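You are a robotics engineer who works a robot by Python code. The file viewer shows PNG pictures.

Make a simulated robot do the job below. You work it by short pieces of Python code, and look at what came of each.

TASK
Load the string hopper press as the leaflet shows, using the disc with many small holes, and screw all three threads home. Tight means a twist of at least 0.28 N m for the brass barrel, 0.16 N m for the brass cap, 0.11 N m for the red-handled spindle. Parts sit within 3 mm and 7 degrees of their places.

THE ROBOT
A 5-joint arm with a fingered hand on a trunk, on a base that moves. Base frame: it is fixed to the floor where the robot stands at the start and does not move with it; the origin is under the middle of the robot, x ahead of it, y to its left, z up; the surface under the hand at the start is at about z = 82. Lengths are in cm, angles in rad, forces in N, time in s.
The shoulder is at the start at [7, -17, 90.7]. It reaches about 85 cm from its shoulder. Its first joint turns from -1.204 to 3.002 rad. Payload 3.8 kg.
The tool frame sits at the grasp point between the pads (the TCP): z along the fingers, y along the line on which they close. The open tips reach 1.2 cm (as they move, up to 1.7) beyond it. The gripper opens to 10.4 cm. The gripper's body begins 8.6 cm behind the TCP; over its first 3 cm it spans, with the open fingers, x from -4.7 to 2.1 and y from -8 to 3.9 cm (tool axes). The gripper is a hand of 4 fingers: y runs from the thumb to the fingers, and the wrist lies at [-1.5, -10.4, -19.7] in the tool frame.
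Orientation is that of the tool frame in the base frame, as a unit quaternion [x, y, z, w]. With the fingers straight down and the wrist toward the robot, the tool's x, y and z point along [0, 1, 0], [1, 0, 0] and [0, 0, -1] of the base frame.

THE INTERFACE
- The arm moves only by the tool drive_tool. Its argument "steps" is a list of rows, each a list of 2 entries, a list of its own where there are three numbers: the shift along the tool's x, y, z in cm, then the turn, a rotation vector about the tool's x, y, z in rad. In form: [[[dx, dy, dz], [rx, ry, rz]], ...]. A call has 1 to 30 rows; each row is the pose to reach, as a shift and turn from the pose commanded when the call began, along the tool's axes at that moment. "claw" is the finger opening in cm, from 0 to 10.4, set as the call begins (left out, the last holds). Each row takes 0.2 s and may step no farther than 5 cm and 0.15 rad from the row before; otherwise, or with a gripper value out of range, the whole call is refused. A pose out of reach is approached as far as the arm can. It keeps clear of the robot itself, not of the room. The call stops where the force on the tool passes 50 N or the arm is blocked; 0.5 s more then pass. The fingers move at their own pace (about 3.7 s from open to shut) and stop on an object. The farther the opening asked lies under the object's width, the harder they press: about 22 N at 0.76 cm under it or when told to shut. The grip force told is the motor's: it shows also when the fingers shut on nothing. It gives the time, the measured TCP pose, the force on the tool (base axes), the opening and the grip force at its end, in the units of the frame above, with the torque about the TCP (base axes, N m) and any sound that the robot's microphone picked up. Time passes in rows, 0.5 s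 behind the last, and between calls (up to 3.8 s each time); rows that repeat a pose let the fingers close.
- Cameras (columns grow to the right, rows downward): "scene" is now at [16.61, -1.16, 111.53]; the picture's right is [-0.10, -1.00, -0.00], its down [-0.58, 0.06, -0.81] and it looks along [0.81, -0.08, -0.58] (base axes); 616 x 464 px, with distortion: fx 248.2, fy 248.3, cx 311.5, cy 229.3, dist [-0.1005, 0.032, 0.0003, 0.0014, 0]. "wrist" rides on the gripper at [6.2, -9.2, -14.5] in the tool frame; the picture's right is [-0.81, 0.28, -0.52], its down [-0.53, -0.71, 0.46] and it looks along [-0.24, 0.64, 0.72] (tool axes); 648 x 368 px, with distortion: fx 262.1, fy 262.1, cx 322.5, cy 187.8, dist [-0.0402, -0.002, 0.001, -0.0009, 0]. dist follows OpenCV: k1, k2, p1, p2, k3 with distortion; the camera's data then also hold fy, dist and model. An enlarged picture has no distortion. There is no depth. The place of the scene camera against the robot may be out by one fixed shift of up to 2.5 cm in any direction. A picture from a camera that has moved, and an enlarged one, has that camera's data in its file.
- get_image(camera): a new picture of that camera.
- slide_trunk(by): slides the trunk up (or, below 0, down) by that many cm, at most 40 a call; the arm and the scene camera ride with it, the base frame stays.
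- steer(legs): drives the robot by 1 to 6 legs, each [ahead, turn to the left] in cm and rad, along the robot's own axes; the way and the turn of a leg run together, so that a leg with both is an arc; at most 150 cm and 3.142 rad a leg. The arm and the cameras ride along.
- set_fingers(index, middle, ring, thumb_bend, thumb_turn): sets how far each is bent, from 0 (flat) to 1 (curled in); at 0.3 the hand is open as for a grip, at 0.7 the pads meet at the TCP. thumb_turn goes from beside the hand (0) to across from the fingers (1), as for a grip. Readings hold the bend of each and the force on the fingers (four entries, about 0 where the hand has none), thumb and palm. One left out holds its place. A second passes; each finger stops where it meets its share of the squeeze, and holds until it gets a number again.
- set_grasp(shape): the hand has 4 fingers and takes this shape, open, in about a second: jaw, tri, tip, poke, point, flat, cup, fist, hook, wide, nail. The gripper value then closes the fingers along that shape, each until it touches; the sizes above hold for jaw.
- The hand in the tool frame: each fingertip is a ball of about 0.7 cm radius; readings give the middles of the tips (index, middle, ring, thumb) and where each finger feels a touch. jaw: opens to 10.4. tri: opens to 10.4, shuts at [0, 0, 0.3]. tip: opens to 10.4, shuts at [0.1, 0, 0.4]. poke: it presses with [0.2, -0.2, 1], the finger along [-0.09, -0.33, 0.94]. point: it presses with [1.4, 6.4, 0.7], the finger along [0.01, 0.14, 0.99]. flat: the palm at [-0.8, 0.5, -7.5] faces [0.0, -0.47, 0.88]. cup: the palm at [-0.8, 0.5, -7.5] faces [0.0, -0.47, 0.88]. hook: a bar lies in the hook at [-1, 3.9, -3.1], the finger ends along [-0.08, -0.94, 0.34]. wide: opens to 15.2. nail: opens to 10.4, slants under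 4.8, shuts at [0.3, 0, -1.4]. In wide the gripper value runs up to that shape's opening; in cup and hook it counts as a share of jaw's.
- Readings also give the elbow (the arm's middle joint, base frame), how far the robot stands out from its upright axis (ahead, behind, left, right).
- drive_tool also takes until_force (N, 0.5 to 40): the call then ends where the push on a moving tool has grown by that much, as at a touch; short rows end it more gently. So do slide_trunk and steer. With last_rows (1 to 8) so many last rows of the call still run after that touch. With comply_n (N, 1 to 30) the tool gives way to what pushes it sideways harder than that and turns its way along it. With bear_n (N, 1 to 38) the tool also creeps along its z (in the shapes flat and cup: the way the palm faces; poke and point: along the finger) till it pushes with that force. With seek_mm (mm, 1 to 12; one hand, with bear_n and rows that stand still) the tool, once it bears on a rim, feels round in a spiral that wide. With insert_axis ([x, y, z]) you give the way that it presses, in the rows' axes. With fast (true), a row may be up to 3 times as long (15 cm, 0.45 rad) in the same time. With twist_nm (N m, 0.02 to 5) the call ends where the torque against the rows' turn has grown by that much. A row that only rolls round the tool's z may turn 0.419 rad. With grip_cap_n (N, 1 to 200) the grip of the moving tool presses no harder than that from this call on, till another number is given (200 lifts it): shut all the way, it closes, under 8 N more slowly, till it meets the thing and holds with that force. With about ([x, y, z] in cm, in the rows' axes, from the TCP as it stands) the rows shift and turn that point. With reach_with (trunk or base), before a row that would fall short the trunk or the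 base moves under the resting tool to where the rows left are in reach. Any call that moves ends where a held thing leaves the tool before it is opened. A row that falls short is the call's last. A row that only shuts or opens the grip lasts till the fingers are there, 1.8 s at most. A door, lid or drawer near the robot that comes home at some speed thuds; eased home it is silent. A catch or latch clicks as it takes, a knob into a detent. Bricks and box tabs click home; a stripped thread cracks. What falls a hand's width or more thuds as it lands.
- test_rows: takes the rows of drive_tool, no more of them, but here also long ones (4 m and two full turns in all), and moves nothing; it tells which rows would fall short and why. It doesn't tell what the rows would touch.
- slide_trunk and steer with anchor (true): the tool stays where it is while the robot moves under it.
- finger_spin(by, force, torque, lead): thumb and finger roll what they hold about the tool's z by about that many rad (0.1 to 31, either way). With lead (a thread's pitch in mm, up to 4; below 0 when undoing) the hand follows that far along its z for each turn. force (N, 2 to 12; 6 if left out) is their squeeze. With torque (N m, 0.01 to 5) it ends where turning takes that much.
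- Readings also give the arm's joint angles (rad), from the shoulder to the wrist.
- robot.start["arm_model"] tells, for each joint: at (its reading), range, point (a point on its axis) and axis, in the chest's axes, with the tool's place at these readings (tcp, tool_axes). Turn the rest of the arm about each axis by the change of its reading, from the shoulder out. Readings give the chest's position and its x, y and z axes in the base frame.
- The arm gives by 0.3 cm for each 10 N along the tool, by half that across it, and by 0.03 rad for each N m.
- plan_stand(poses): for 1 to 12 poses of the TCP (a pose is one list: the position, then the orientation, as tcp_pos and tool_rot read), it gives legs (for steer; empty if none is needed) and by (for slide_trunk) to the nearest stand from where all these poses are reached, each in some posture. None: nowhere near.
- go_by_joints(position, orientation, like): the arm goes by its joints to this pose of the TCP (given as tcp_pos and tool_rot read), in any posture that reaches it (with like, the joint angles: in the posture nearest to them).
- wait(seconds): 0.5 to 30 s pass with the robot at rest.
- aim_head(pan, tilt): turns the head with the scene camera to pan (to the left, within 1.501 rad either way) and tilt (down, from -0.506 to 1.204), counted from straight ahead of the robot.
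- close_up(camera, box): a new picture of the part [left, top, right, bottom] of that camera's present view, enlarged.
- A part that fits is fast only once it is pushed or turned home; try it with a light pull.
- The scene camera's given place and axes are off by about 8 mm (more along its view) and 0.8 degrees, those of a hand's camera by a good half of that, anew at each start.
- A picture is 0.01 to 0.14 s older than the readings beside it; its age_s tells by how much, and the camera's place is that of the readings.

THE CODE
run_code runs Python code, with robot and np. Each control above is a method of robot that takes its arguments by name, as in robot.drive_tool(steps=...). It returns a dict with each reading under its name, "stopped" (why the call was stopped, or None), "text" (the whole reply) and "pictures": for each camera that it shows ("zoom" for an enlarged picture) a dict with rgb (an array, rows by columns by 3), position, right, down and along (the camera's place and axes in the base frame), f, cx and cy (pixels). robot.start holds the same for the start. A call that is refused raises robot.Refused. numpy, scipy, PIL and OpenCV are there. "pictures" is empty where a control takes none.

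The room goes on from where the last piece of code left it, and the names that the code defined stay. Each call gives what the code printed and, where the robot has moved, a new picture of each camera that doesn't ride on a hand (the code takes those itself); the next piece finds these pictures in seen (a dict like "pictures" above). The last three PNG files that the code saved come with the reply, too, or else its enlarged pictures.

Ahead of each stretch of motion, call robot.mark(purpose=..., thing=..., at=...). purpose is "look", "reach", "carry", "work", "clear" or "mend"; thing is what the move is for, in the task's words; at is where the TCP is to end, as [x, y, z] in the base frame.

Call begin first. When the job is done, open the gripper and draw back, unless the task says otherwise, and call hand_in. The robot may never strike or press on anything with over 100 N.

Request:
begin()

```text
The code runs in /workdir/runs/start0.
clock: 0.0
tcp_pos: [59.51, -6.38, 115.98]
tool_rot: [0.707, 0.708, -0.001, 0.001]
contact_force: [0.4, -0.9, -0.4]
torque: [0.04, 0.02, 0.02]
grip_width: 10.38
grasp_force: 0.1
shape: jaw
bend: [0.3, 0.3, 0.3, 0.3, 0.97]
finger forces: [0.1, 0.0, 0.0, 0.0, 0.0, 0.1]
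fingertips: [[0.56, 5.76, 0.29], [-1.04, 5.99, 0.42], [-2.83, 5.95, -0.03], [0.04, -5.92, 0.24]]
joint angles: [2.215, -0.147, 0.0, 0.382, 0.0, -1.951, 0.147]
elbow: [31.86, -11.94, 113.33]
trunk travel left (down, up): [-35.9, 58.1]
robot x, y, heading: [0.02, 0.03, 0.004]
stands out: [67.1, 27.2, 30.9, 30.9]
chest position: [-0.08, 0.0, 90.63]
chest axes: [[1.0, 0.0, -0.0001], [0.0, 1.0, 0.0001], [0.0001, -0.0001, 1.0]]
head pan, tilt: [-0.098, 0.62]
at 0 s; pictures: scene
```

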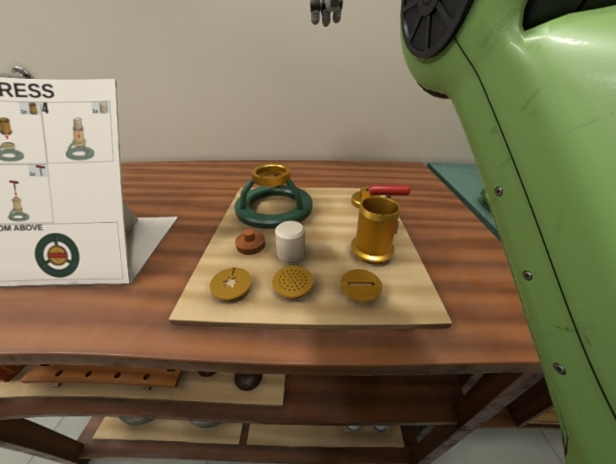

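```python
from PIL import Image
import json
print({k:v for k,v in robot.start.items() if k not in('pictures','text')})
def save(p,name):
    Image.fromarray(np.asarray(p['rgb']).astype(np.uint8)).save(name)
r=robot.close_up(camera='scene',box=[170,140,450,350])
print(r.keys()); print({k:v for k,v in r['pictures']['zoom'].items() if k!='rgb'}, r['pictures']['zoom']['rgb'].shape)
save(r['pictures']['zoom'],'a.png')
r=robot.close_up(camera='scene',box=[0,70,200,300])
save(r['pictures']['zoom'],'b.png')
r=robot.get_image(camera='wrist')
save(r['pictures']['wrist'],'c.png')
print({k:v for k,v in r['pictures']['wrist'].items() if k!='rgb'})
```

```text
{'stopped': None, 'clock': 0.0, 'tcp_pos': [59.51, -6.38, 115.98], 'tool_rot': [0.707, 0.708, -0.001, 0.001], 'contact_force': [0.4, -0.9, -0.4], 'torque': [0.04, 0.02, 0.02], 'grip_width': 10.38, 'grasp_force': 0.1, 'shape': 'jaw', 'bend': [0.3, 0.3, 0.3, 0.3, 0.97], 'finger forces': [0.1, 0.0, 0.0, 0.0, 0.0, 0.1], 'fingertips': [[0.56, 5.76, 0.29], [-1.04, 5.99, 0.42], [-2.83, 5.95, -0.03], [0.04, -5.92, 0.24]], 'joint angles': [2.215, -0.147, 0.0, 0.382, 0.0, -1.951, 0.147], 'elbow': [31.86, -11.94, 113.33], 'trunk travel left (down, up)': [-35.9, 58.1], 'robot x, y, heading': [0.02, 0.03, 0.004], 'stands out': [67.1, 27.2, 30.9, 30.9], 'chest position': [-0.08, 0.0, 90.63], 'chest axes': [[1.0, 0.0, -0.0001], [0.0, 1.0, 0.0001], [0.0001, -0.0001, 1.0]], 'head pan, tilt': [-0.098, 0.62], 'arm_model': {'at': [2.2157, -0.14731, 0.0, 0.38153, 0.0, -1.95163, 0.14713], 'range': [[-1.15192, 2.96706], [-0.40143, 2.56563], [0.0, 0.0], [0.03491, 2.51327], [0.0, 0.0], [-2.00713, 2.00713], [-3.00197, 3.00197]], 'point': [[6.99, -10.03, 0.01], [6.99, -16.95, 0.01], [15.05, -15.45, 6.06], [32.05, -11.96, 22.57], [39.2, -10.57, 28.73], [49.03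, -7.94, 45.1], [52.34, -7.94, 40.71]], 'axis': [[0.0, -1.0, 0.0001], [0.6011, -0.0001, -0.7992], [0.0, 0.0, 0.0], [0.1173, -0.9892, 0.0883], [0.0, 0.0, 0.0], [0.1173, -0.9892, 0.0883], [0.6017, 0.0, -0.7987]], 'slides': [False, False, False, False, False, False, False], 'tcp': [59.47, -6.44, 25.38], 'tool_axes': [[-0.0001, 1.0, -0.0001], [1.0, 0.0001, -0.0001], [-0.0001, -0.0001, -1.0]]}}
dict_keys(['stopped', 'text', '2.09 times; it has an f, cx and cy of its own', 'pictures'])
{'position': array([ 16.61,  -1.16, 111.53]), 'right': array([-9.810e-02, -9.952e-01, -1.000e-04]), 'down': array([-0.5782,  0.0571, -0.8139]), 'along': array([ 0.81  , -0.0798, -0.581 ]), 'f': 519.1, 'cx': 312.5, 'cy': 195.6, 'age_s': 0.027} (462, 616, 3)
{'position': array([ 50.33,  -0.32, 130.64]), 'right': array([ 0.2748, -0.8101,  0.5179]), 'down': array([-0.7128, -0.5331, -0.4558]), 'along': array([ 0.6452, -0.2439, -0.724 ]), 'f': 262.1, 'cx': 322.5, 'cy': 187.8, 'fy': 262.1, 'dist': array([-0.0402, -0.002 ,  0.001 , -0.0009,  0.    ]), 'model': 'radial', 'age_s': 0.029}
at 0 s; pictures: a.png, b.png, c.png
```

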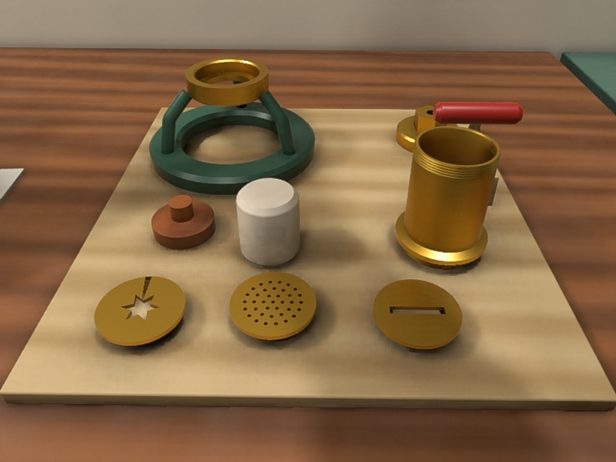

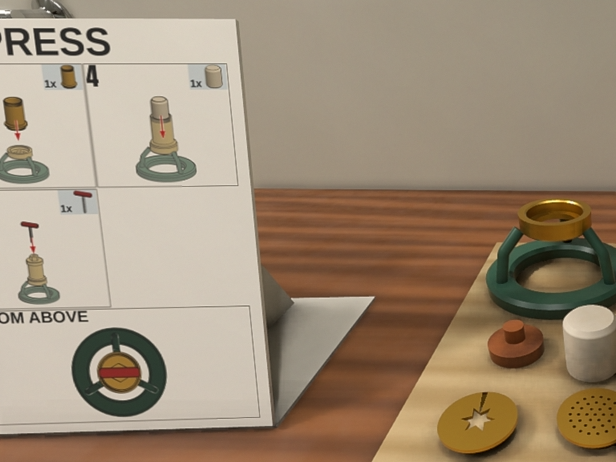

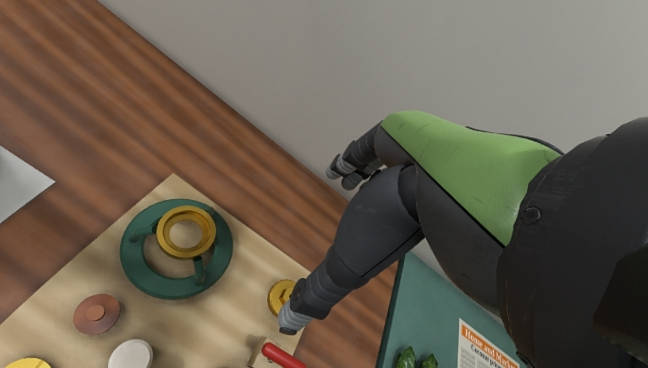

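```python
import cv2, pickle
from scipy.spatial.transform import Rotation as Rot
P={}
def cu(cam,box,name=None):
    r=robot.close_up(camera=cam,box=box); p=r['pictures']['zoom']
    if name: P[name]=p; save(p,name+'.png')
    return p
def gi(cam,name=None):
    p=robot.get_image(camera=cam)['pictures'][cam]
    if name: P[name]=p; save(p,name+'.png')
    return p
gi('scene','s0'); gi('wrist','w0')
cu('wrist',[110,170,250,310],'w0_stand')
cu('wrist',[220,260,340,368],'w0_cap')
cu('wrist',[0,270,170,368],'w0_pist')
cu('scene',[222,155,325,232],'s0_stand')
cu('scene',[330,175,433,270],'s0_bar')
cu('scene',[222,215,325,305],'s0_disc')
```

```text
at 0 s; pictures: s0_stand.png, s0_bar.png, s0_disc.png
```

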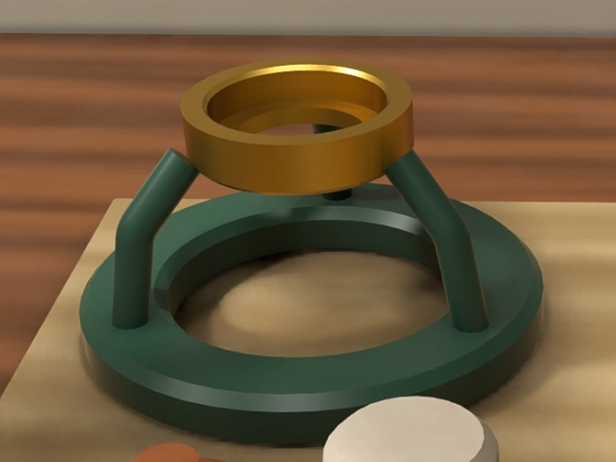

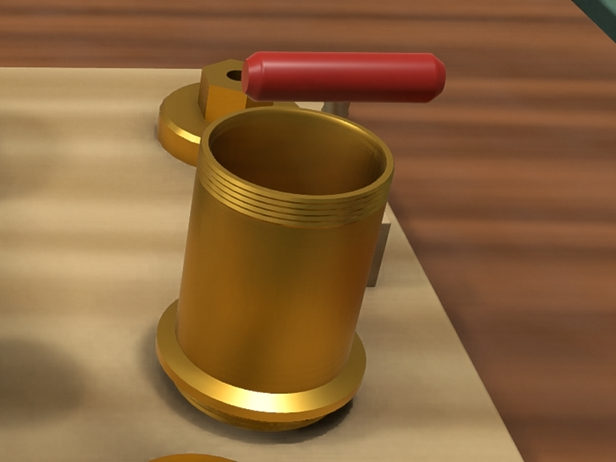

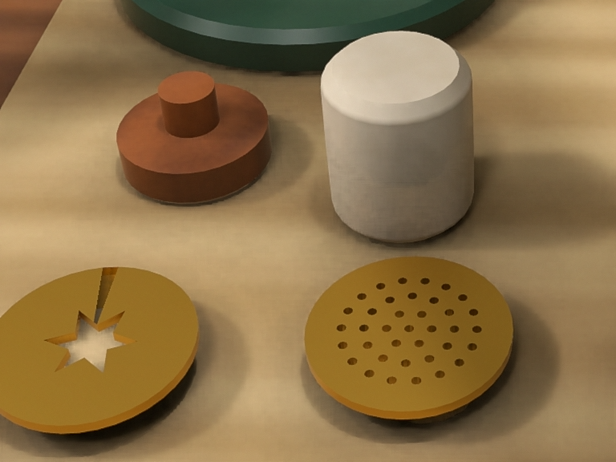

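```python
robot.mark(purpose='look',thing='leaflet',at=[59.5,-6.4,116])
r=robot.aim_head(pan=0.45,tilt=0.6)
print(r['text'])
gi('scene','s1')
```

```text
clock: 1.4
tcp_pos: [59.52, -6.38, 115.97]
tool_rot: [0.707, 0.708, -0.001, 0.001]
contact_force: [0.1, 0.8, -1.1]
torque: [-0.01, -0.01, 0.01]
grip_width: 10.38
grasp_force: 0.1
shape: jaw
bend: [0.3, 0.3, 0.3, 0.3, 0.97]
finger forces: [0.0, 0.1, 0.1, 0.0, 0.0, 0.0]
fingertips: [[0.56, 5.76, 0.29], [-1.04, 5.99, 0.42], [-2.83, 5.95, -0.03], [0.04, -5.92, 0.24]]
joint angles: [2.215, -0.147, 0.0, 0.382, 0.0, -1.951, 0.147]
elbow: [31.86, -11.94, 113.33]
trunk travel left (down, up): [-35.9, 58.1]
robot x, y, heading: [0.02, 0.03, 0.004]
stands out: [67.1, 27.2, 30.9, 30.9]
chest position: [-0.09, 0.0, 90.63]
chest axes: [[1.0, 0.0, -0.0001], [0.0, 1.0, 0.0001], [0.0001, -0.0001, 1.0]]
head pan, tilt: [0.452, 0.6]
at 1 s; pictures: scene, s1.png
```

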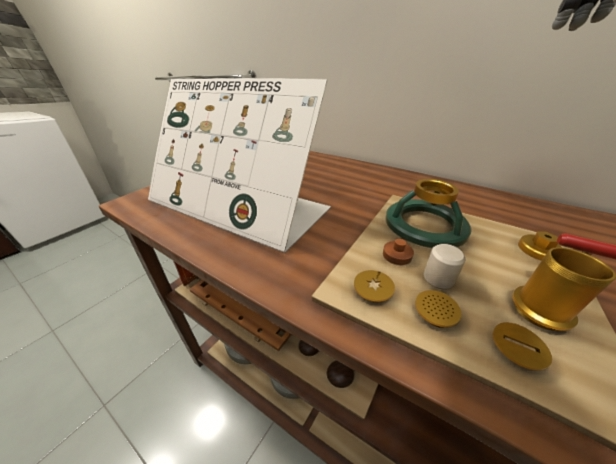

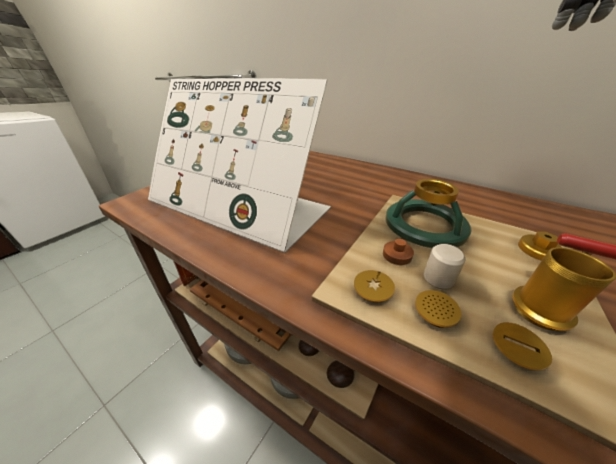

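```python
cu('scene',[380,165,483,250],'s1_stand')
cu('scene',[505,215,616,335],'s1_bar')
cu('scene',[350,230,480,335],'s1_disc')
cu('scene',[150,85,253,162],'l1')
cu('scene',[220,85,323,162],'l2')
cu('scene',[145,125,295,240],'l3')
```

```text
at 1 s; pictures: l1.png, l2.png, l3.png
```

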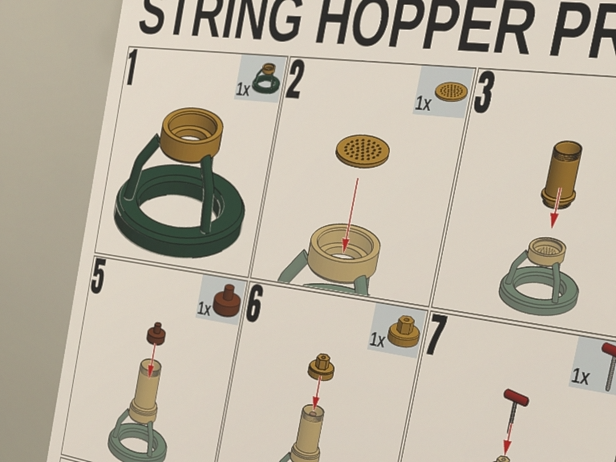

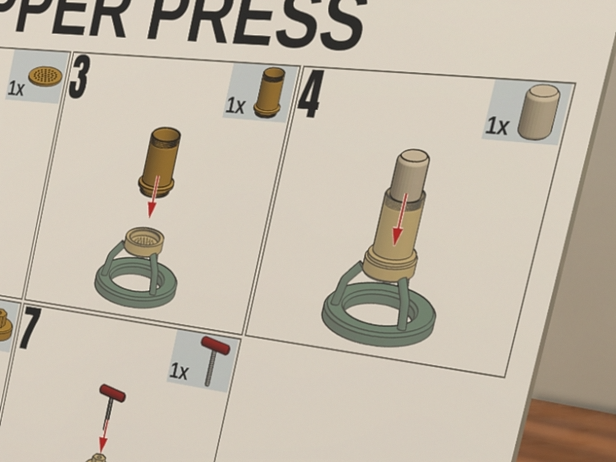

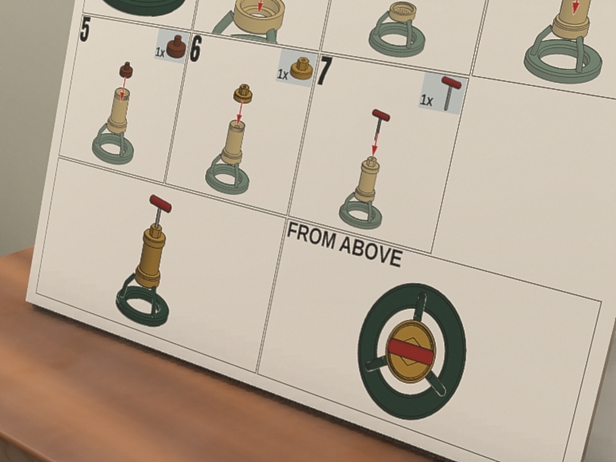

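View /workdir/runs/start0/s1_bar.png

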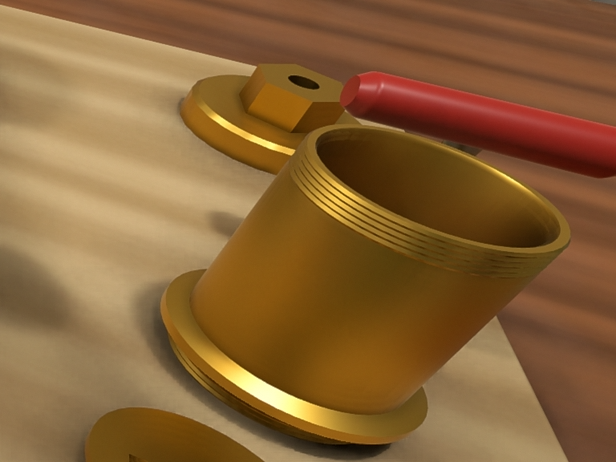

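View /workdir/runs/start0/s1_stand.png

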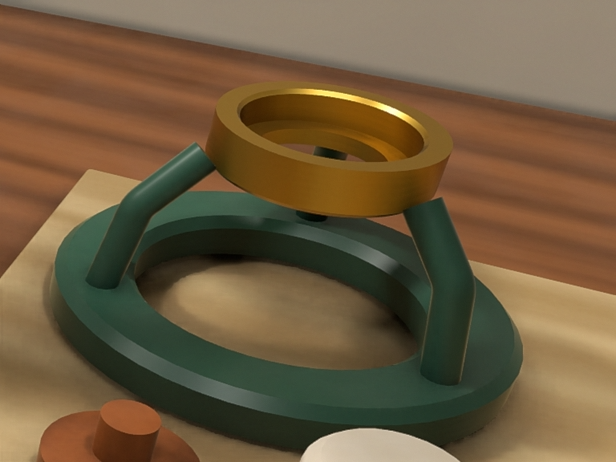

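View /workdir/runs/start0/s1_disc.png

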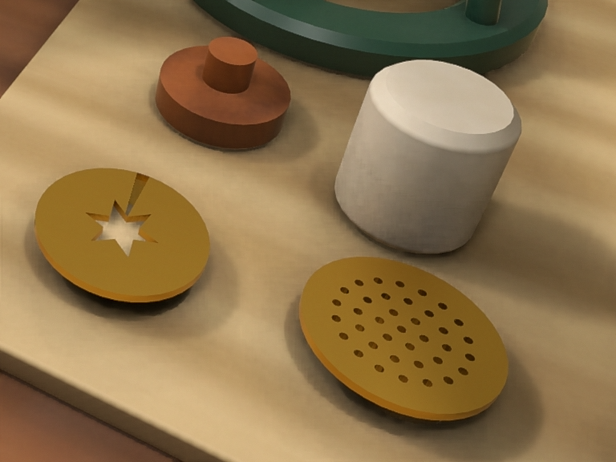

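View /workdir/runs/start0/w0_stand.png

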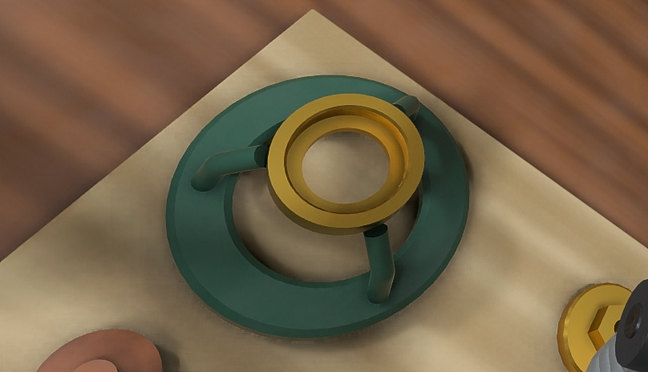

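View /workdir/runs/start0/w0_cap.png

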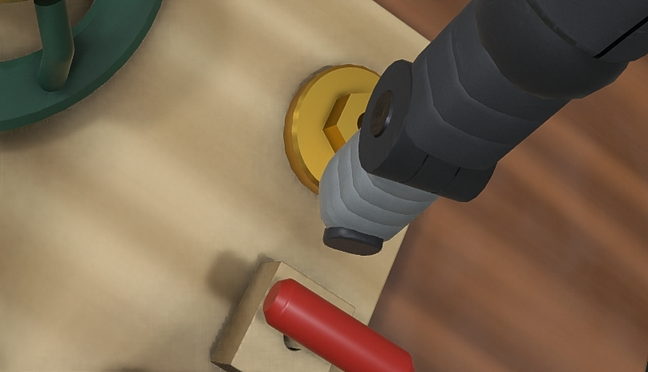

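View /workdir/runs/start0/w0_pist.png

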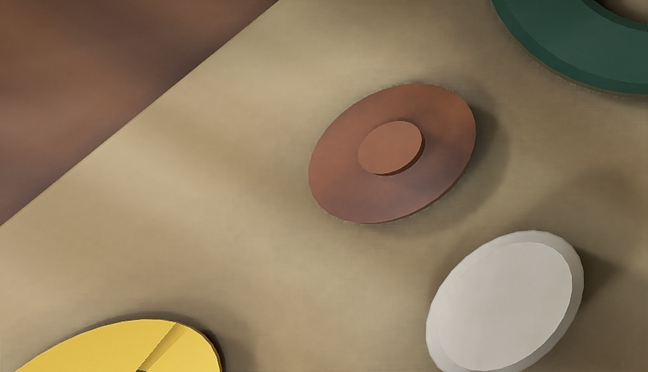

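```python
from scipy.optimize import least_squares
np.set_printoptions(precision=3,suppress=True,linewidth=160)
AM=robot.start['arm_model']
J=[0,1,3,5,6]
def fk(q7,chest=(-0.08,0,90.63),head=0.0):
    Rm=np.eye(3); t=np.zeros(3)
    for i in J:
        a=np.array(AM['axis'][i]); a=a/np.linalg.norm(a); p=np.array(AM['point'][i])
        Ri=Rot.from_rotvec(a*(q7[i]-AM['at'][i])).as_matrix()
        t=t+Rm@(p-Ri@p); Rm=Rm@Ri
    H=Rot.from_euler('z',head).as_matrix()
    return H@(Rm@np.array(AM['tcp'])+t)+np.array(chest), H@Rm@np.array(AM['tool_axes']).T
R0=np.array([[0,1,0],[1,0,0],[0,0,-1.]]).T
def Rdown(yaw): return Rot.from_euler('z',yaw).as_matrix()@R0
def yaw_of(Rm): return np.arctan2(Rm[1,1],Rm[0,1])
lo=np.array([AM['range'][i][0] for i in J]); hi=np.array([AM['range'][i][1] for i in J])
def q7(q): 
    o=np.zeros(7); o[J]=q; return o
def ik_down(pos,chest=(-0.08,0,90.63),head=0.0,q0=None):
    if q0 is None: q0=np.array(AM['at'])[J]
    def f(q):
        p,Rm=fk(q7(q),chest,head); return np.r_[p-pos,30*Rm[:2,2]]
    s=least_squares(f,np.clip(q0,lo+1e-4,hi-1e-4),bounds=(lo,hi))
    p,Rm=fk(q7(s.x),chest,head)
    return s.x,yaw_of(Rm),np.linalg.norm(s.fun)
def ray(p,u,v):
    if 'dist' in p:
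        K=np.array([[p['f'],0,p['cx']],[0,p.get('fy',p['f']),p['cy']],[0,0,1]])
        x,y=cv2.undistortPoints(np.array([[[u,v]]],float),K,np.array(p['dist']))[0,0]
    else: x,y=(u-p['cx'])/p['f'],(v-p['cy'])/p['f']
    d=np.array(p['along'])+x*np.array(p['right'])+y*np.array(p['down'])
    return np.array(p['position']),d/np.linalg.norm(d)
def onz(p,u,v,z):
    o,d=ray(p,u,v); return o+d*(z-o[2])/d[2]
def tri(obs):
    A=np.zeros((3,3));b=np.zeros(3);rs=[ray(*o) for o in obs]
    for o,d in rs:
        M=np.eye(3)-np.outer(d,d);A+=M;b+=M@o
    X=np.linalg.solve(A,b)
    return X,[np.linalg.norm(np.cross(X-o,d)) for o,d in rs]
def proj(p,X):
    X=np.atleast_2d(X)-np.array(p['position'])
    c=np.c_[X@np.array(p['right']),X@np.array(p['down']),X@np.array(p['along'])]
    x,y=c[:,0]/c[:,2],c[:,1]/c[:,2]
    if 'dist' in p:
        k1,k2,p1,p2,k3=p['dist']; r2=x*x+y*y; g=1+k1*r2+k2*r2*r2
        x,y=x*g+2*p1*x*y+p2*(r2+2*x*x),y*g+p1*(r2+2*y*y)+2*p2*x*y
    return np.c_[p['cx']+p['f']*x,p['cy']+p.get('fy',p['f'])*y]
print('ring top',tri([(P['s0_stand'],297,102),(P['w0_stand'],346,154)]))
print('piston knob',tri([(P['s0_disc'],187,87),(P['w0_pist'],390,147)]))
print('dough',tri([(P['s0_disc'],394,67),(P['w0_pist'],504,307)]))
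print('board corner',tri([(P['s0_stand'],115,199),(P['w0_stand'],313,9)]))
for pos in ([45,-2,84],[45,-2,95],[60,0,90],[60,0,100],[60,0,110],[48,-13,88],[60,-15,84],[55,-17,90],[50,4,84]):
    for cz in (80,90.63,100,110,120):
        print(pos,cz,*ik_down(np.array(pos),(-0.08,0,cz)))
```

```text
ring top (array([64.209,  2.76 , 92.345]), [np.float64(0.42518285612413725), np.float64(0.4251828561241348)])
piston knob (array([51.69 ,  6.422, 86.565]), [np.float64(0.21928083762353795), np.float64(0.21928083762353448)])
dough (array([48.671, -0.465, 89.011]), [np.float64(0.3920138992539227), np.float64(0.392013899253923)])
board corner (array([75.091, 11.407, 83.888]), [np.float64(0.1278691185062049), np.float64(0.1278691185062083)])
[45, -2, 84] 80 [ 2.206 -0.365  0.035 -2.007  0.515] -0.24136088146375165 19.021811347208384
[45, -2, 84] 90.63 [ 0.634 -0.401  2.238 -2.007 -0.374] 0.46728432583964713 13.389134384004796
[45, -2, 84] 100 [ 0.437 -0.401  2.299 -2.007 -0.482] 0.5170796795186732 8.059019460158991
[45, -2, 84] 110 [ 0.309 -0.396  2.261 -2.007 -0.612] 0.624990475172281 1.766143878440863
[45, -2, 84] 120 [ 0.11  -0.381  2.146 -1.728 -0.662] 0.5999774457187078 1.4001273955317316e-11
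[45, -2, 95] 80 [ 2.394 -0.322  0.035 -2.007  0.42 ] -0.17480964719885284 13.123632707576313
[45, -2, 95] 90.63 [ 2.213 -0.363  0.035 -2.007  0.511] -0.23834957351963157 18.842192805878167
[45, -2, 95] 100 [ 0.679 -0.401  2.215 -2.007 -0.355] 0.4636207227215701 14.218342143280145
[45, -2, 95] 110 [ 0.454 -0.401  2.297 -2.007 -0.47 ] 0.5094197657610298 8.6631439500246
[45, -2, 95] 120 [ 0.319 -0.396  2.269 -2.007 -0.596] 0.6096899920743027 2.4078991936922267
[60, 0, 90] 80 [ 1.696 -0.277  0.955 -2.007  0.038] 0.24481723000294894 4.186055039459502
[60, 0, 90] 90.63 [ 1.288 -0.302  1.39  -2.007 -0.139] 0.3979888487609119 4.124565245805691
[60, 0, 90] 100 [ 1.017 -0.313  1.619 -2.007 -0.265] 0.47836102880279135 1.493552773502353
[60, 0, 90] 110 [ 0.786 -0.315  1.688 -1.888 -0.372] 0.5280797020444489 3.6476315957010823e-14
[60, 0, 90] 120 [ 0.591 -0.303  1.635 -1.647 -0.424] 0.5186820734756703 3.1097621284044023e-14
[60, 0, 100] 80 [ 2.02  -0.256  0.629 -2.007  0.181] 0.08531381693561155 0.793739278229457
[60, 0, 100] 90.63 [ 1.671 -0.279  0.983 -2.007  0.027] 0.25612673885093995 4.294948452286153
[60, 0, 100] 100 [ 1.309 -0.301  1.369 -2.007 -0.129] 0.39139767080461685 4.229810115863872
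[60, 0, 100] 110 [ 1.017 -0.313  1.619 -2.007 -0.265] 0.47836103083099657 1.4935527735023464
[60, 0, 100] 120 [ 0.786 -0.315  1.688 -1.888 -0.372] 0.5280797020444489 3.6476315957010823e-14
[60, 0, 110] 80 [ 2.341 -0.24   0.214 -1.836  0.275] -0.03539093966678597 3.9048867225588135
[60, 0, 110] 90.63 [ 2.004 -0.257  0.643 -2.007  0.174] 0.09310264163255964 1.0812182988123331
[60, 0, 110] 100 [ 1.696 -0.277  0.955 -2.007  0.038] 0.24481723000294894 4.186055039459502
[60, 0, 110] 110 [ 1.309 -0.301  1.369 -2.007 -0.129] 0.39139766506560403 4.229810115864972
[60, 0, 110] 120 [ 1.017 -0.313  1.619 -2.007 -0.265] 0.47836103083099657 1.4935527735023464
[48, -13, 88] 80 [ 2.229 -0.062  0.035 -1.946  0.   ] 0.035953217276530336 17.175492801150682
[48, -13, 88] 90.63 [ 0.783 -0.082  2.193 -2.007 -0.066] 0.0933508548327816 14.710186087276622
[48, -13, 88] 100 [ 0.564 -0.078  2.296 -2.007 -0.08 ] 0.09289655283482981 9.575313800110607
[48, -13, 88] 110 [ 0.415 -0.073  2.304 -2.007 -0.099] 0.10410146321303441 3.218191216778994
[48, -13, 88] 120 [ 0.23  -0.071  2.226 -1.813 -0.114] 0.10722908044441298 2.2916836840830992e-14
[60, -15, 84] 80 [ 1.438 -0.014  1.264 -2.007 -0.026] 0.034522284483023184 7.232218753325047
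[60, -15, 84] 90.63 [ 1.051 -0.013  1.678 -2.007 -0.018] 0.025445269644155232 4.781800062170377
[60, -15, 84] 100 [ 0.837 -0.01   1.827 -2.007 -0.012] 0.01689029849874459 0.6215912781646158
[60, -15, 84] 110 [ 0.617 -0.01   1.821 -1.792 -0.013] 0.01571510424303656 1.1465613646581868e-13
[60, -15, 84] 120 [ 0.447 -0.009  1.704 -1.505 -0.013] 0.014508787228871731 3.0842795675942395e-14
[55, -17, 90] 80 [ 1.894  0.025  0.638 -2.007 -0.067] 0.03050737427907654 11.272747126372938
[55, -17, 90] 90.63 [ 1.095  0.027  1.745 -2.007  0.001] -0.022547961883226938 10.898082992170297
[55, -17, 90] 100 [ 0.822  0.031  1.967 -2.007  0.025] -0.040103444810200034 6.965428239608901
[55, -17, 90] 110 [ 0.635  0.036  2.046 -2.007  0.046] -0.057672380751690594 1.4637466943535369
[55, -17, 90] 120 [ 0.425  0.037  1.999 -1.779  0.056] -0.06014870466089463 8.948385225746596e-14
[50, 4, 84] 80 [ 1.36  -0.401  1.383 -2.007 -0.122] 0.48207666015252315 12.408531369729317
[50, 4, 84] 90.63 [ 0.912 -0.401  1.816 -2.007 -0.306] 0.5398107803648717 9.860896692248268
[50, 4, 84] 100 [ 0.678 -0.401  1.951 -2.007 -0.436] 0.5971111137424252 6.060493446120694
[50, 4, 84] 110 [ 0.5   -0.401  1.963 -1.967 -0.586] 0.697847139212843 3.32751716703702
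[50, 4, 84] 120 [ 0.295 -0.401  1.852 -1.659 -0.664] 0.6901449789944718 2.2156450947254958
at 1 s; pictures: none, as the robot has not moved
```

```python
for nm,(k,u,v,z) in dict(disc=('s0_disc',409,334,84.8),bartop=('s0_bar',297,154,91.5),handle=('s0_bar',345,77,92),cap=('s0_bar',238,75,86)).items():
    print(nm,onz(P[k],u,v,z))
print(onz(P['w0_cap'],278,300,92), tri([(P['s0_bar'],246,77),(P['w0_cap'],274,299)]))
pts=([41,-1,84.5],[41,-1,92],[48,0,97],[52,0,106],[64,2.8,92],[64,2.8,113],[48,-13,89],[50,-12,100],[62,-15,85],[55,-17,92],[55,-17,102],[58,-10,110],[51.7,6.4,86],[55,5,104])
for cz in (122,126,130.6):
    for pos in pts:
        q,y,e=ik_down(np.array(pos),(-0.08,0,cz),q0=np.array([.5,-.2,1.8,-1.7,-.3]))
        print(cz,pos,q,round(y,3),round(e,3))
print(robot.test_rows(steps=[[[5,-18,25],[0,0,0]]])['text'])
def quat(Rm): return Rot.from_matrix(Rm).as_quat().tolist()
print(robot.plan_stand(poses=[[41,-1,84.5]+quat(Rdown(0.65)),[64,2.8,100]+quat(Rdown(0.55))])['text'])
```

```text
disc [41.393 -0.874 84.8  ]
bartop [ 49.804 -15.563  91.5  ]
handle [ 54.255 -18.776  92.   ]
cap [ 66.534 -19.133  86.   ]
[ 55.222 -14.047  92.   ] (array([ 55.153, -14.699,  91.587]), [np.float64(0.6532193231675077), np.float64(0.6532193231675048)])
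122 [41, -1, 84.5] [-0.004 -0.401  2.218 -1.713 -0.707] 0.605 1.513
122 [41, -1, 92] [ 0.175 -0.401  2.334 -2.007 -0.678] 0.65 2.085
122 [48, 0, 97] [ 0.426 -0.401  2.123 -2.007 -0.602] 0.669 1.36
122 [52, 0, 106] [ 0.679 -0.38   1.973 -2.007 -0.438] 0.581 4.328
122 [64, 2.8, 92] [ 0.711 -0.318  1.396 -1.527 -0.405] 0.541 0.0
122 [64, 2.8, 113] [ 1.13  -0.331  1.403 -1.921 -0.232] 0.488 0.0
122 [48, -13, 89] [ 0.207 -0.07   2.211 -1.776 -0.114] 0.106 0.0
122 [50, -12, 100] [ 0.476 -0.096  2.222 -2.007 -0.132] 0.145 2.418
122 [62, -15, 85] [ 0.487 -0.009  1.596 -1.438 -0.012] 0.014 0.0
122 [55, -17, 92] [ 0.425  0.037  1.999 -1.779  0.056] -0.06 0.0
122 [55, -17, 102] [ 0.635  0.036  2.046 -2.007  0.046] -0.058 1.464
122 [58, -10, 110] [ 0.878 -0.123  1.833 -2.007 -0.122] 0.188 3.644
122 [51.7, 6.4, 86] [ 0.366 -0.401  1.728 -1.615 -0.639] 0.699 3.419
122 [55, 5, 104] [ 0.775 -0.401  1.775 -2.007 -0.458] 0.666 2.446
126 [41, -1, 84.5] [-0.084 -0.401  2.139 -1.54  -0.705] 0.566 0.98
126 [41, -1, 92] [ 0.078 -0.401  2.278 -1.862 -0.702] 0.636 1.83
126 [48, 0, 97] [ 0.352 -0.401  2.096 -1.94  -0.653] 0.695 0.438
126 [52, 0, 106] [ 0.608 -0.38   1.99  -2.007 -0.494] 0.618 2.157
126 [64, 2.8, 92] [ 0.658 -0.31   1.344 -1.421 -0.413] 0.53 0.0
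126 [64, 2.8, 113] [ 1.035 -0.333  1.435 -1.868 -0.281] 0.515 0.0
126 [48, -13, 89] [ 0.127 -0.068  2.143 -1.627 -0.112] 0.098 0.0
126 [50, -12, 100] [ 0.425 -0.096  2.21  -1.996 -0.145] 0.155 0.0
126 [62, -15, 85] [ 0.446 -0.008  1.515 -1.316 -0.012] 0.013 0.0
126 [55, -17, 92] [ 0.349  0.036  1.947 -1.651  0.056] -0.057 0.0
126 [55, -17, 102] [ 0.561  0.038  2.045 -1.962  0.053] -0.063 0.0
126 [58, -10, 110] [ 0.797 -0.123  1.878 -2.007 -0.138] 0.196 1.648
126 [51.7, 6.4, 86] [ 0.306 -0.401  1.662 -1.485 -0.66 ] 0.693 2.654
126 [55, 5, 104] [ 0.686 -0.401  1.775 -1.939 -0.51 ] 0.688 2.262
130.6 [41, -1, 84.5] [-0.156 -0.401  2.034 -1.341 -0.696] 0.523 0.098
130.6 [41, -1, 92] [-0.028 -0.401  2.198 -1.665 -0.707] 0.594 1.386
130.6 [48, 0, 97] [ 0.246 -0.401  2.047 -1.784 -0.681] 0.677 0.026
130.6 [52, 0, 106] [ 0.532 -0.38   1.988 -1.985 -0.56 ] 0.664 0.0
130.6 [64, 2.8, 92] [ 0.611 -0.298  1.261 -1.289 -0.411] 0.51 0.0
130.6 [64, 2.8, 113] [ 0.934 -0.332  1.453 -1.794 -0.328] 0.536 0.0
130.6 [48, -13, 89] [ 0.057 -0.065  2.045 -1.459 -0.107] 0.089 0.0
130.6 [50, -12, 100] [ 0.31  -0.094  2.166 -1.837 -0.149] 0.148 0.0
130.6 [62, -15, 85] [ 0.416 -0.008  1.398 -1.169 -0.012] 0.012 0.0
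130.6 [55, -17, 92] [ 0.279  0.034  1.867 -1.501  0.055] -0.054 0.0
130.6 [55, -17, 102] [ 0.455  0.037  2.013 -1.823  0.056] -0.061 0.0
130.6 [58, -10, 110] [ 0.706 -0.122  1.9   -1.97  -0.155] 0.204 0.0
130.6 [51.7, 6.4, 86] [ 0.249 -0.401  1.573 -1.329 -0.677] 0.682 1.563
130.6 [55, 5, 104] [ 0.587 -0.401  1.753 -1.827 -0.559] 0.7 1.94
would fall short: row 1 (row 1: joint 4 at its end (1 is at the shoulder); short by 30.7 cm and 0.0 rad; no clear posture reaches the last pose from here; with reach_with the robot looks for a place from which the rows are in reach)
fingertips at the last pose, as now bent (base frame): [[47.3, -0.9, 90.7], [47.4, -2.6, 90.6], [47.4, -4.3, 91.0], [35.6, -1.5, 90.8]]
legs: [[0.0, 1.25], [23.72, 0.0], [0.0, -0.988]]
by: 40.0
at 1 s; pictures: scene
```

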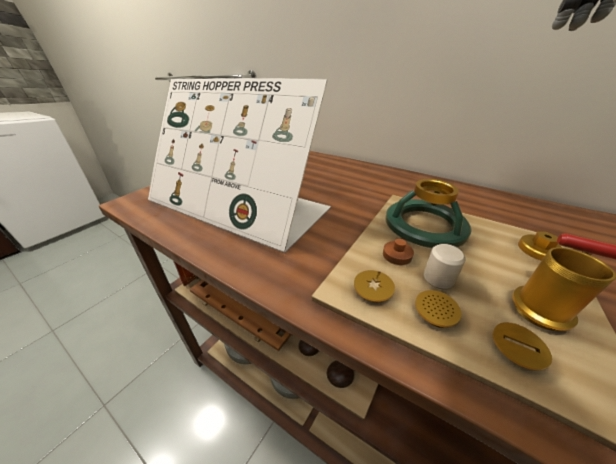

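```python
robot.mark(purpose='look',thing='space above the bench',at=[59.5,-6.4,116])
r=robot.aim_head(pan=0.0,tilt=0.05)
gi('scene','s2')
print(onz(P['s0'],308,362,82.8),onz(P['s0'],50,352,82.8),onz(P['s0'],530,362,82.8))
```

```text
[30.413 -2.098 82.8  ] [33.872 29.735 82.8  ] [ 27.129 -28.241  82.8  ]
at 3 s; pictures: scene, s2.png
```

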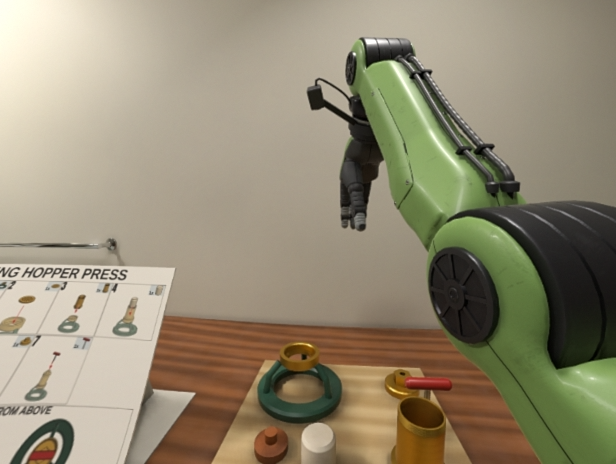

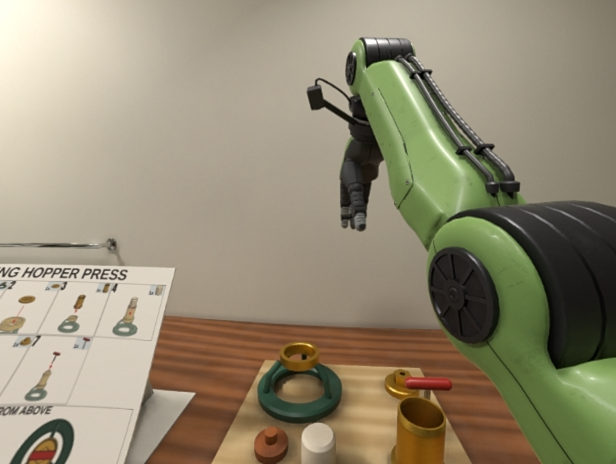

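```python
cu('scene',[248,335,351,425],'s2_stand'); cu('scene',[365,360,480,464],'s2_bar'); cu('scene',[305,165,408,242],'s2_hand')
robot.mark(purpose='reach',thing='disc with many small holes',at=[59.5,-6.4,153])
r=robot.aim_head(pan=-0.3,tilt=1.0)
r=robot.slide_trunk(by=37)
print(r['text'])
gi('scene','s3'); gi('wrist','w3')
cu('scene',[160,130,360,280],'s3_all')
```

```text
clock: 9.0
tcp_pos: [59.4, -6.49, 153.05]
tool_rot: [0.707, 0.708, -0.001, 0.001]
contact_force: [-0.2, -0.7, -1.0]
torque: [0.0, -0.02, 0.0]
grip_width: 10.38
grasp_force: 0.1
shape: jaw
bend: [0.3, 0.3, 0.3, 0.3, 0.97]
finger forces: [0.0, 0.1, 0.0, 0.0, 0.0, 0.0]
fingertips: [[0.56, 5.76, 0.29], [-1.04, 5.99, 0.42], [-2.83, 5.95, -0.03], [0.04, -5.92, 0.24]]
joint angles: [2.215, -0.147, 0.0, 0.384, 0.0, -1.951, 0.147]
elbow: [32.02, -12.17, 150.14]
trunk travel left (down, up): [-72.9, 21.1]
robot x, y, heading: [0.02, 0.03, 0.004]
stands out: [67.1, 27.2, 30.9, 30.9]
chest position: [-0.14, 0.02, 127.78]
chest axes: [[1.0, 0.0, 0.0004], [0.0, 1.0, 0.0001], [-0.0004, -0.0001, 1.0]]
head pan, tilt: [-0.298, 1.0]
at 9 s; pictures: scene, s3.png, w3.png, s3_all.png
```

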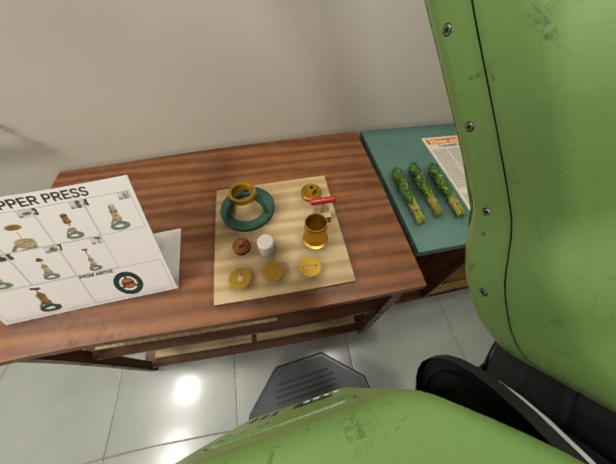

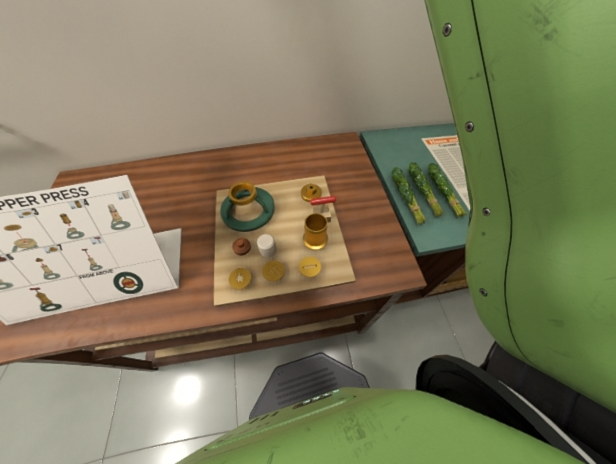

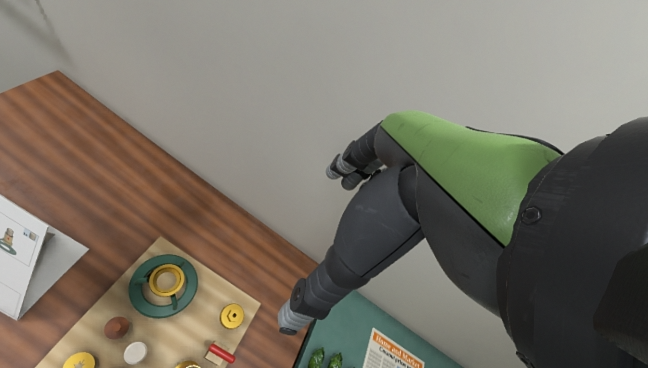

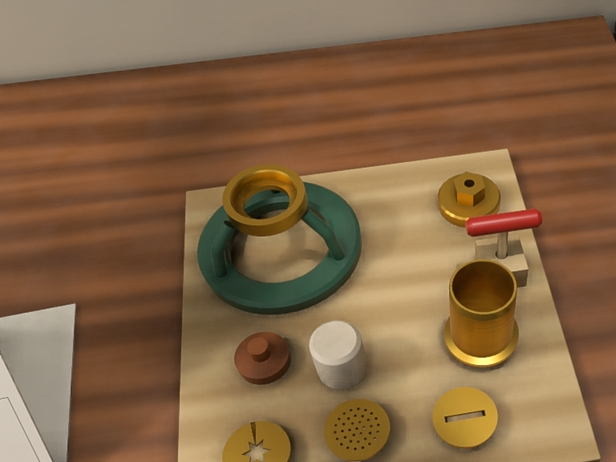

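```python
cu('wrist',[105,250,225,325],'w3_stand'); cu('wrist',[165,295,280,368],'w3_cap'); cu('wrist',[55,305,165,368],'w3_pist')
cu('scene',[200,170,303,247],'s3_stand'); cu('scene',[265,175,368,256],'s3_bar'); cu('scene',[222,222,325,299],'s3_disc')
for uv in [(278,367),(320,353),(366,378),(250,413)]: print(onz(P['s3'],*uv,25),onz(P['s3'],*uv,5))
for uv in [(426,286),(200,331),(0,365)]: print(onz(P['s3'],*uv,82.5))
print({k:v for k,v in P['s3'].items() if k!='rgb'})
```

```text
[23.566  9.475 25.   ] [25.261 11.499  5.   ]
[23.718 -9.663 25.   ] [ 25.438 -10.84    5.   ]
[  8.33  -25.205  25.   ] [  7.477 -28.98    5.   ]
[10.144 24.43  25.   ] [ 9.594 28.955  5.   ]
[ 25.596 -38.066  82.5  ]
[31.537 20.119 82.5  ]
[37.143 66.    82.5  ]
{'position': array([ 13.43,  -2.63, 144.6 ]), 'right': array([-0.294, -0.956, -0.   ]), 'down': array([-0.804,  0.247, -0.54 ]), 'along': array([ 0.517, -0.159, -0.841]), 'f': 248.2, 'cx': 311.5, 'cy': 229.3, 'fy': 248.3, 'dist': array([-0.101,  0.032,  0.   ,  0.001,  0.   ]), 'model': 'radial', 'age_s': 0.034}
at 9 s; pictures: s3_stand.png, s3_bar.png, s3_disc.png
```

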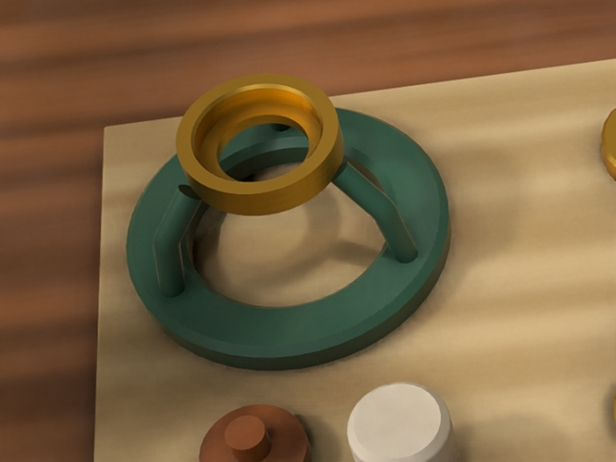

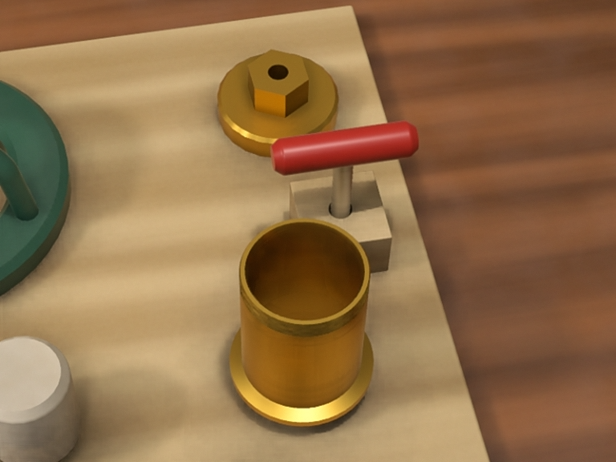

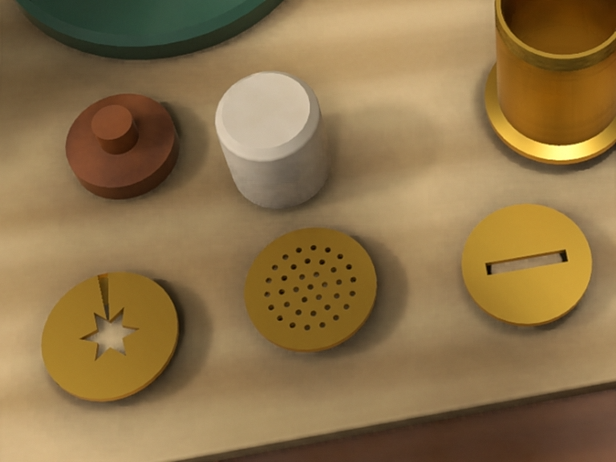

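View /workdir/runs/start0/w3_stand.png

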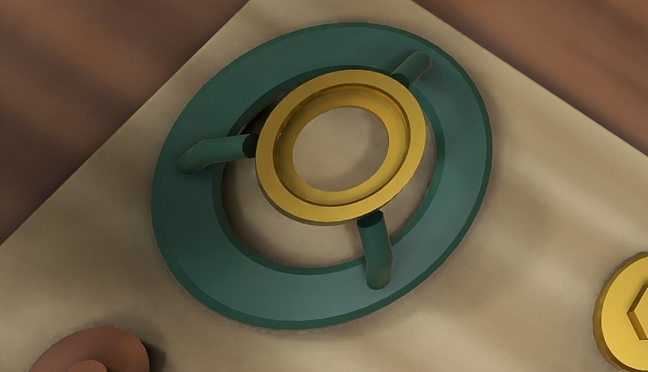

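View /workdir/runs/start0/w3_cap.png

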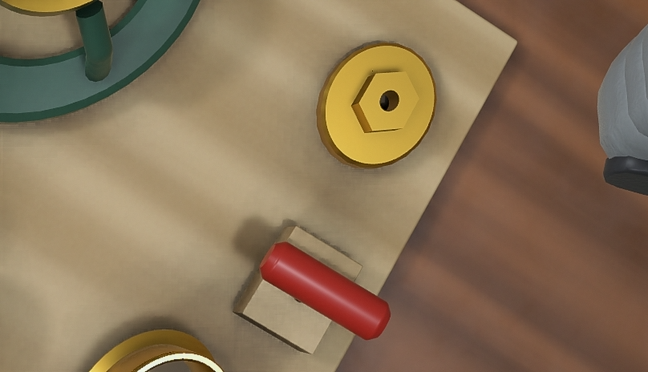

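View /workdir/runs/start0/w3_pist.png

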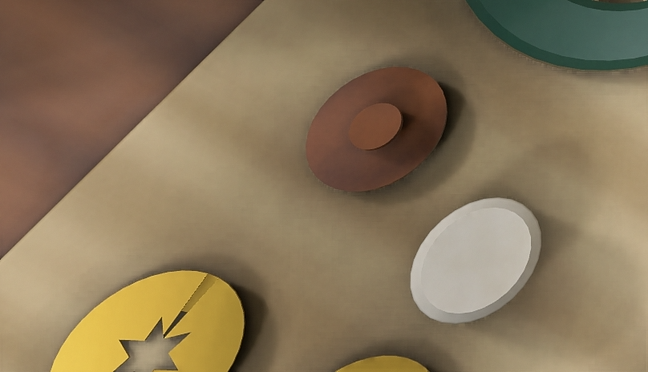

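View /workdir/runs/start0/s2_bar.png

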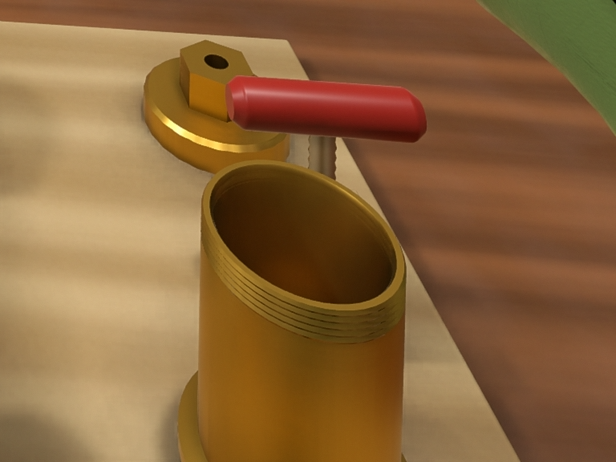

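View /workdir/runs/start0/s2_stand.png

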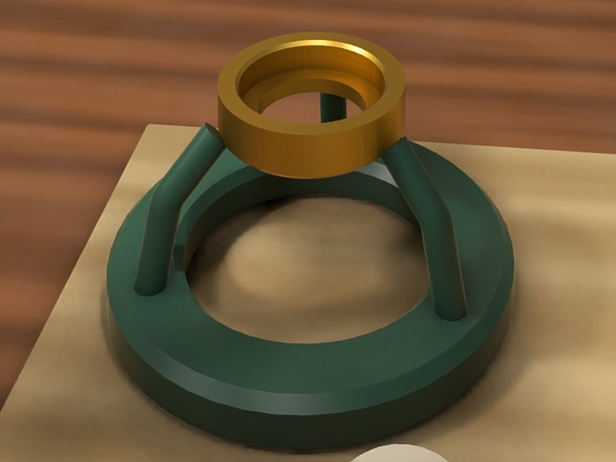

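View /workdir/runs/start0/s2_hand.png

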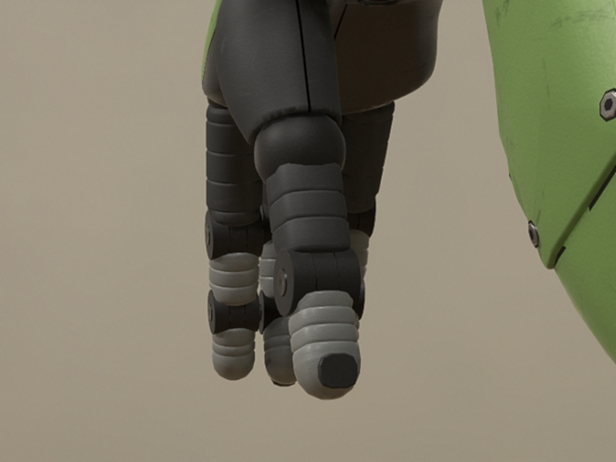

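```python
from scipy.ndimage import map_coordinates, gaussian_filter
CAL={'s':np.zeros(9),'w':np.zeros(6)}
BOFF={}   # per-picture-group base offset (x,y,yaw)
def cor(name,cal=None):
    cal=cal or CAL
    p=P[name]; k=name[0]; c=cal[k]
    M=np.array([p['right'],p['down'],p['along']]).T
    U,_,Vt=np.linalg.svd(M); M=U@Vt
    M2=M@Rot.from_rotvec(c[:3]).as_matrix()
    pos=np.array(p['position'])+M@c[3:6]
    if k=='s': pos=pos+c[6:9]
    q={kk:v for kk,v in p.items()}; q.update(position=pos,right=M2[:,0],down=M2[:,1],along=M2[:,2])
    return q
PT={
'bfl':[('s0_stand',115,199),('s1_stand',91,169),('s2_stand',147,124),('s3_stand',105,127),('w0_stand',313,9)],
'bfr':[('s3_bar',352,6),('s2_bar',288,40),('w3_cap',517,41)],
'caphole':[('s3_bar',278,72),('s2_bar',216,62),('s1_bar',304,82),('w3_cap',389,100)],
'knob':[('s0_disc',187,87),('s1_disc',232,51),('s3_disc',112,122),('w0_pist',390,147),('w3_pist',375,126)],
'dough':[('s0_disc',394,65.5),('s1_disc',440,95),('s3_disc',267,111),('w0_pist',504,305),('w3_pist',473,261)],
'discc':[('s0_disc',411,328),('s3_disc',311,287)],
'blk':[('s3_bar',391,237),('w3_cap',311,353),('s0_bar',391,224)],
'ring':[('s0_stand',297,100.5),('s1_stand',328,124),('s2_stand',312,82),('s3_stand',260,134),('w0_stand',346,153),('w3_stand',341,144)],
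}
names=list(PT)
X0=np.array([tri([(P[k],u,v) for k,u,v in PT[n]])[0] for n in names])
def res(x):
    cal={'s':x[:9],'w':x[9:15]}; X=x[15:].reshape(-1,3); o=[]
    for n,Xi in zip(names,X):
        for k,u,v in PT[n]: o+=list((proj(cor(k,cal),Xi)[0]-[u,v])/2.0)
    return np.r_[o,x[:3]/0.01,x[3:6]/0.6,x[6:9]/1.2,x[9:12]/0.006,x[12:15]/0.35]
s=least_squares(res,np.r_[np.zeros(15),X0.ravel()])
print(s.x[:9],s.x[9:15],np.sqrt(np.mean(s.fun**2)))
for n,Xi in zip(names,s.x[15:].reshape(-1,3)): print(n,Xi)
print(s.fun)
CAL={'s':s.x[:9].copy(),'w':s.x[9:15].copy()}
print(np.sqrt(np.diag(np.linalg.inv(s.jac.T@s.jac))))
```

```text
[ 0.006  0.006 -0.001 -0.539  0.493  0.04   1.407  0.191 -0.99 ] [-0.005  0.006 -0.004  0.025  0.054 -0.133] 0.563898621575021
bfl [75.138 11.325 83.373]
bfr [ 70.984 -24.151  83.462]
caphole [ 64.36  -17.526  86.696]
knob [51.501  6.354 86.37 ]
dough [48.507 -0.331 88.808]
discc [41.757 -0.412 84.796]
blk [ 52.371 -19.709  86.382]
ring [64.171  2.697 91.741]
[ 0.373 -0.39  -1.147 -0.085  0.652  0.146  0.979 -0.147 -0.856 -0.569  0.079 -0.188 -0.032  0.101 -0.107  0.012  0.337  0.124  0.331 -0.143 -0.41  -0.219
 -0.014  0.061  0.171  0.101 -0.063 -0.09   0.725 -0.231 -0.394 -0.677 -0.215  0.302 -0.454  0.654  1.644 -0.013 -1.035  0.215 -0.56  -0.512  0.306 -0.028
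 -0.296 -0.003  0.454 -0.084  0.103  0.491  0.632  0.311 -0.499 -0.235 -0.104 -0.122 -0.022  0.463 -0.83  -0.304 -0.855 -0.247  1.236  1.792  0.181 -0.268
  0.573  0.614 -0.115 -0.899  0.821  0.066  1.172  0.159 -0.825 -0.906  0.939 -0.661  0.07   0.155 -0.381]
[0.004 0.002 0.001 0.224 0.184 0.065 0.412 0.396 0.449 0.002 0.002 0.003 0.337 0.337 0.336 0.424 0.368 0.478 0.409 0.372 0.496 0.385 0.363 0.487 0.35  0.355
 0.477 0.347 0.352 0.479 0.414 0.356 0.617 0.366 0.371 0.492 0.368 0.354 0.458]
at 9 s; pictures: none, as the robot has not moved
```

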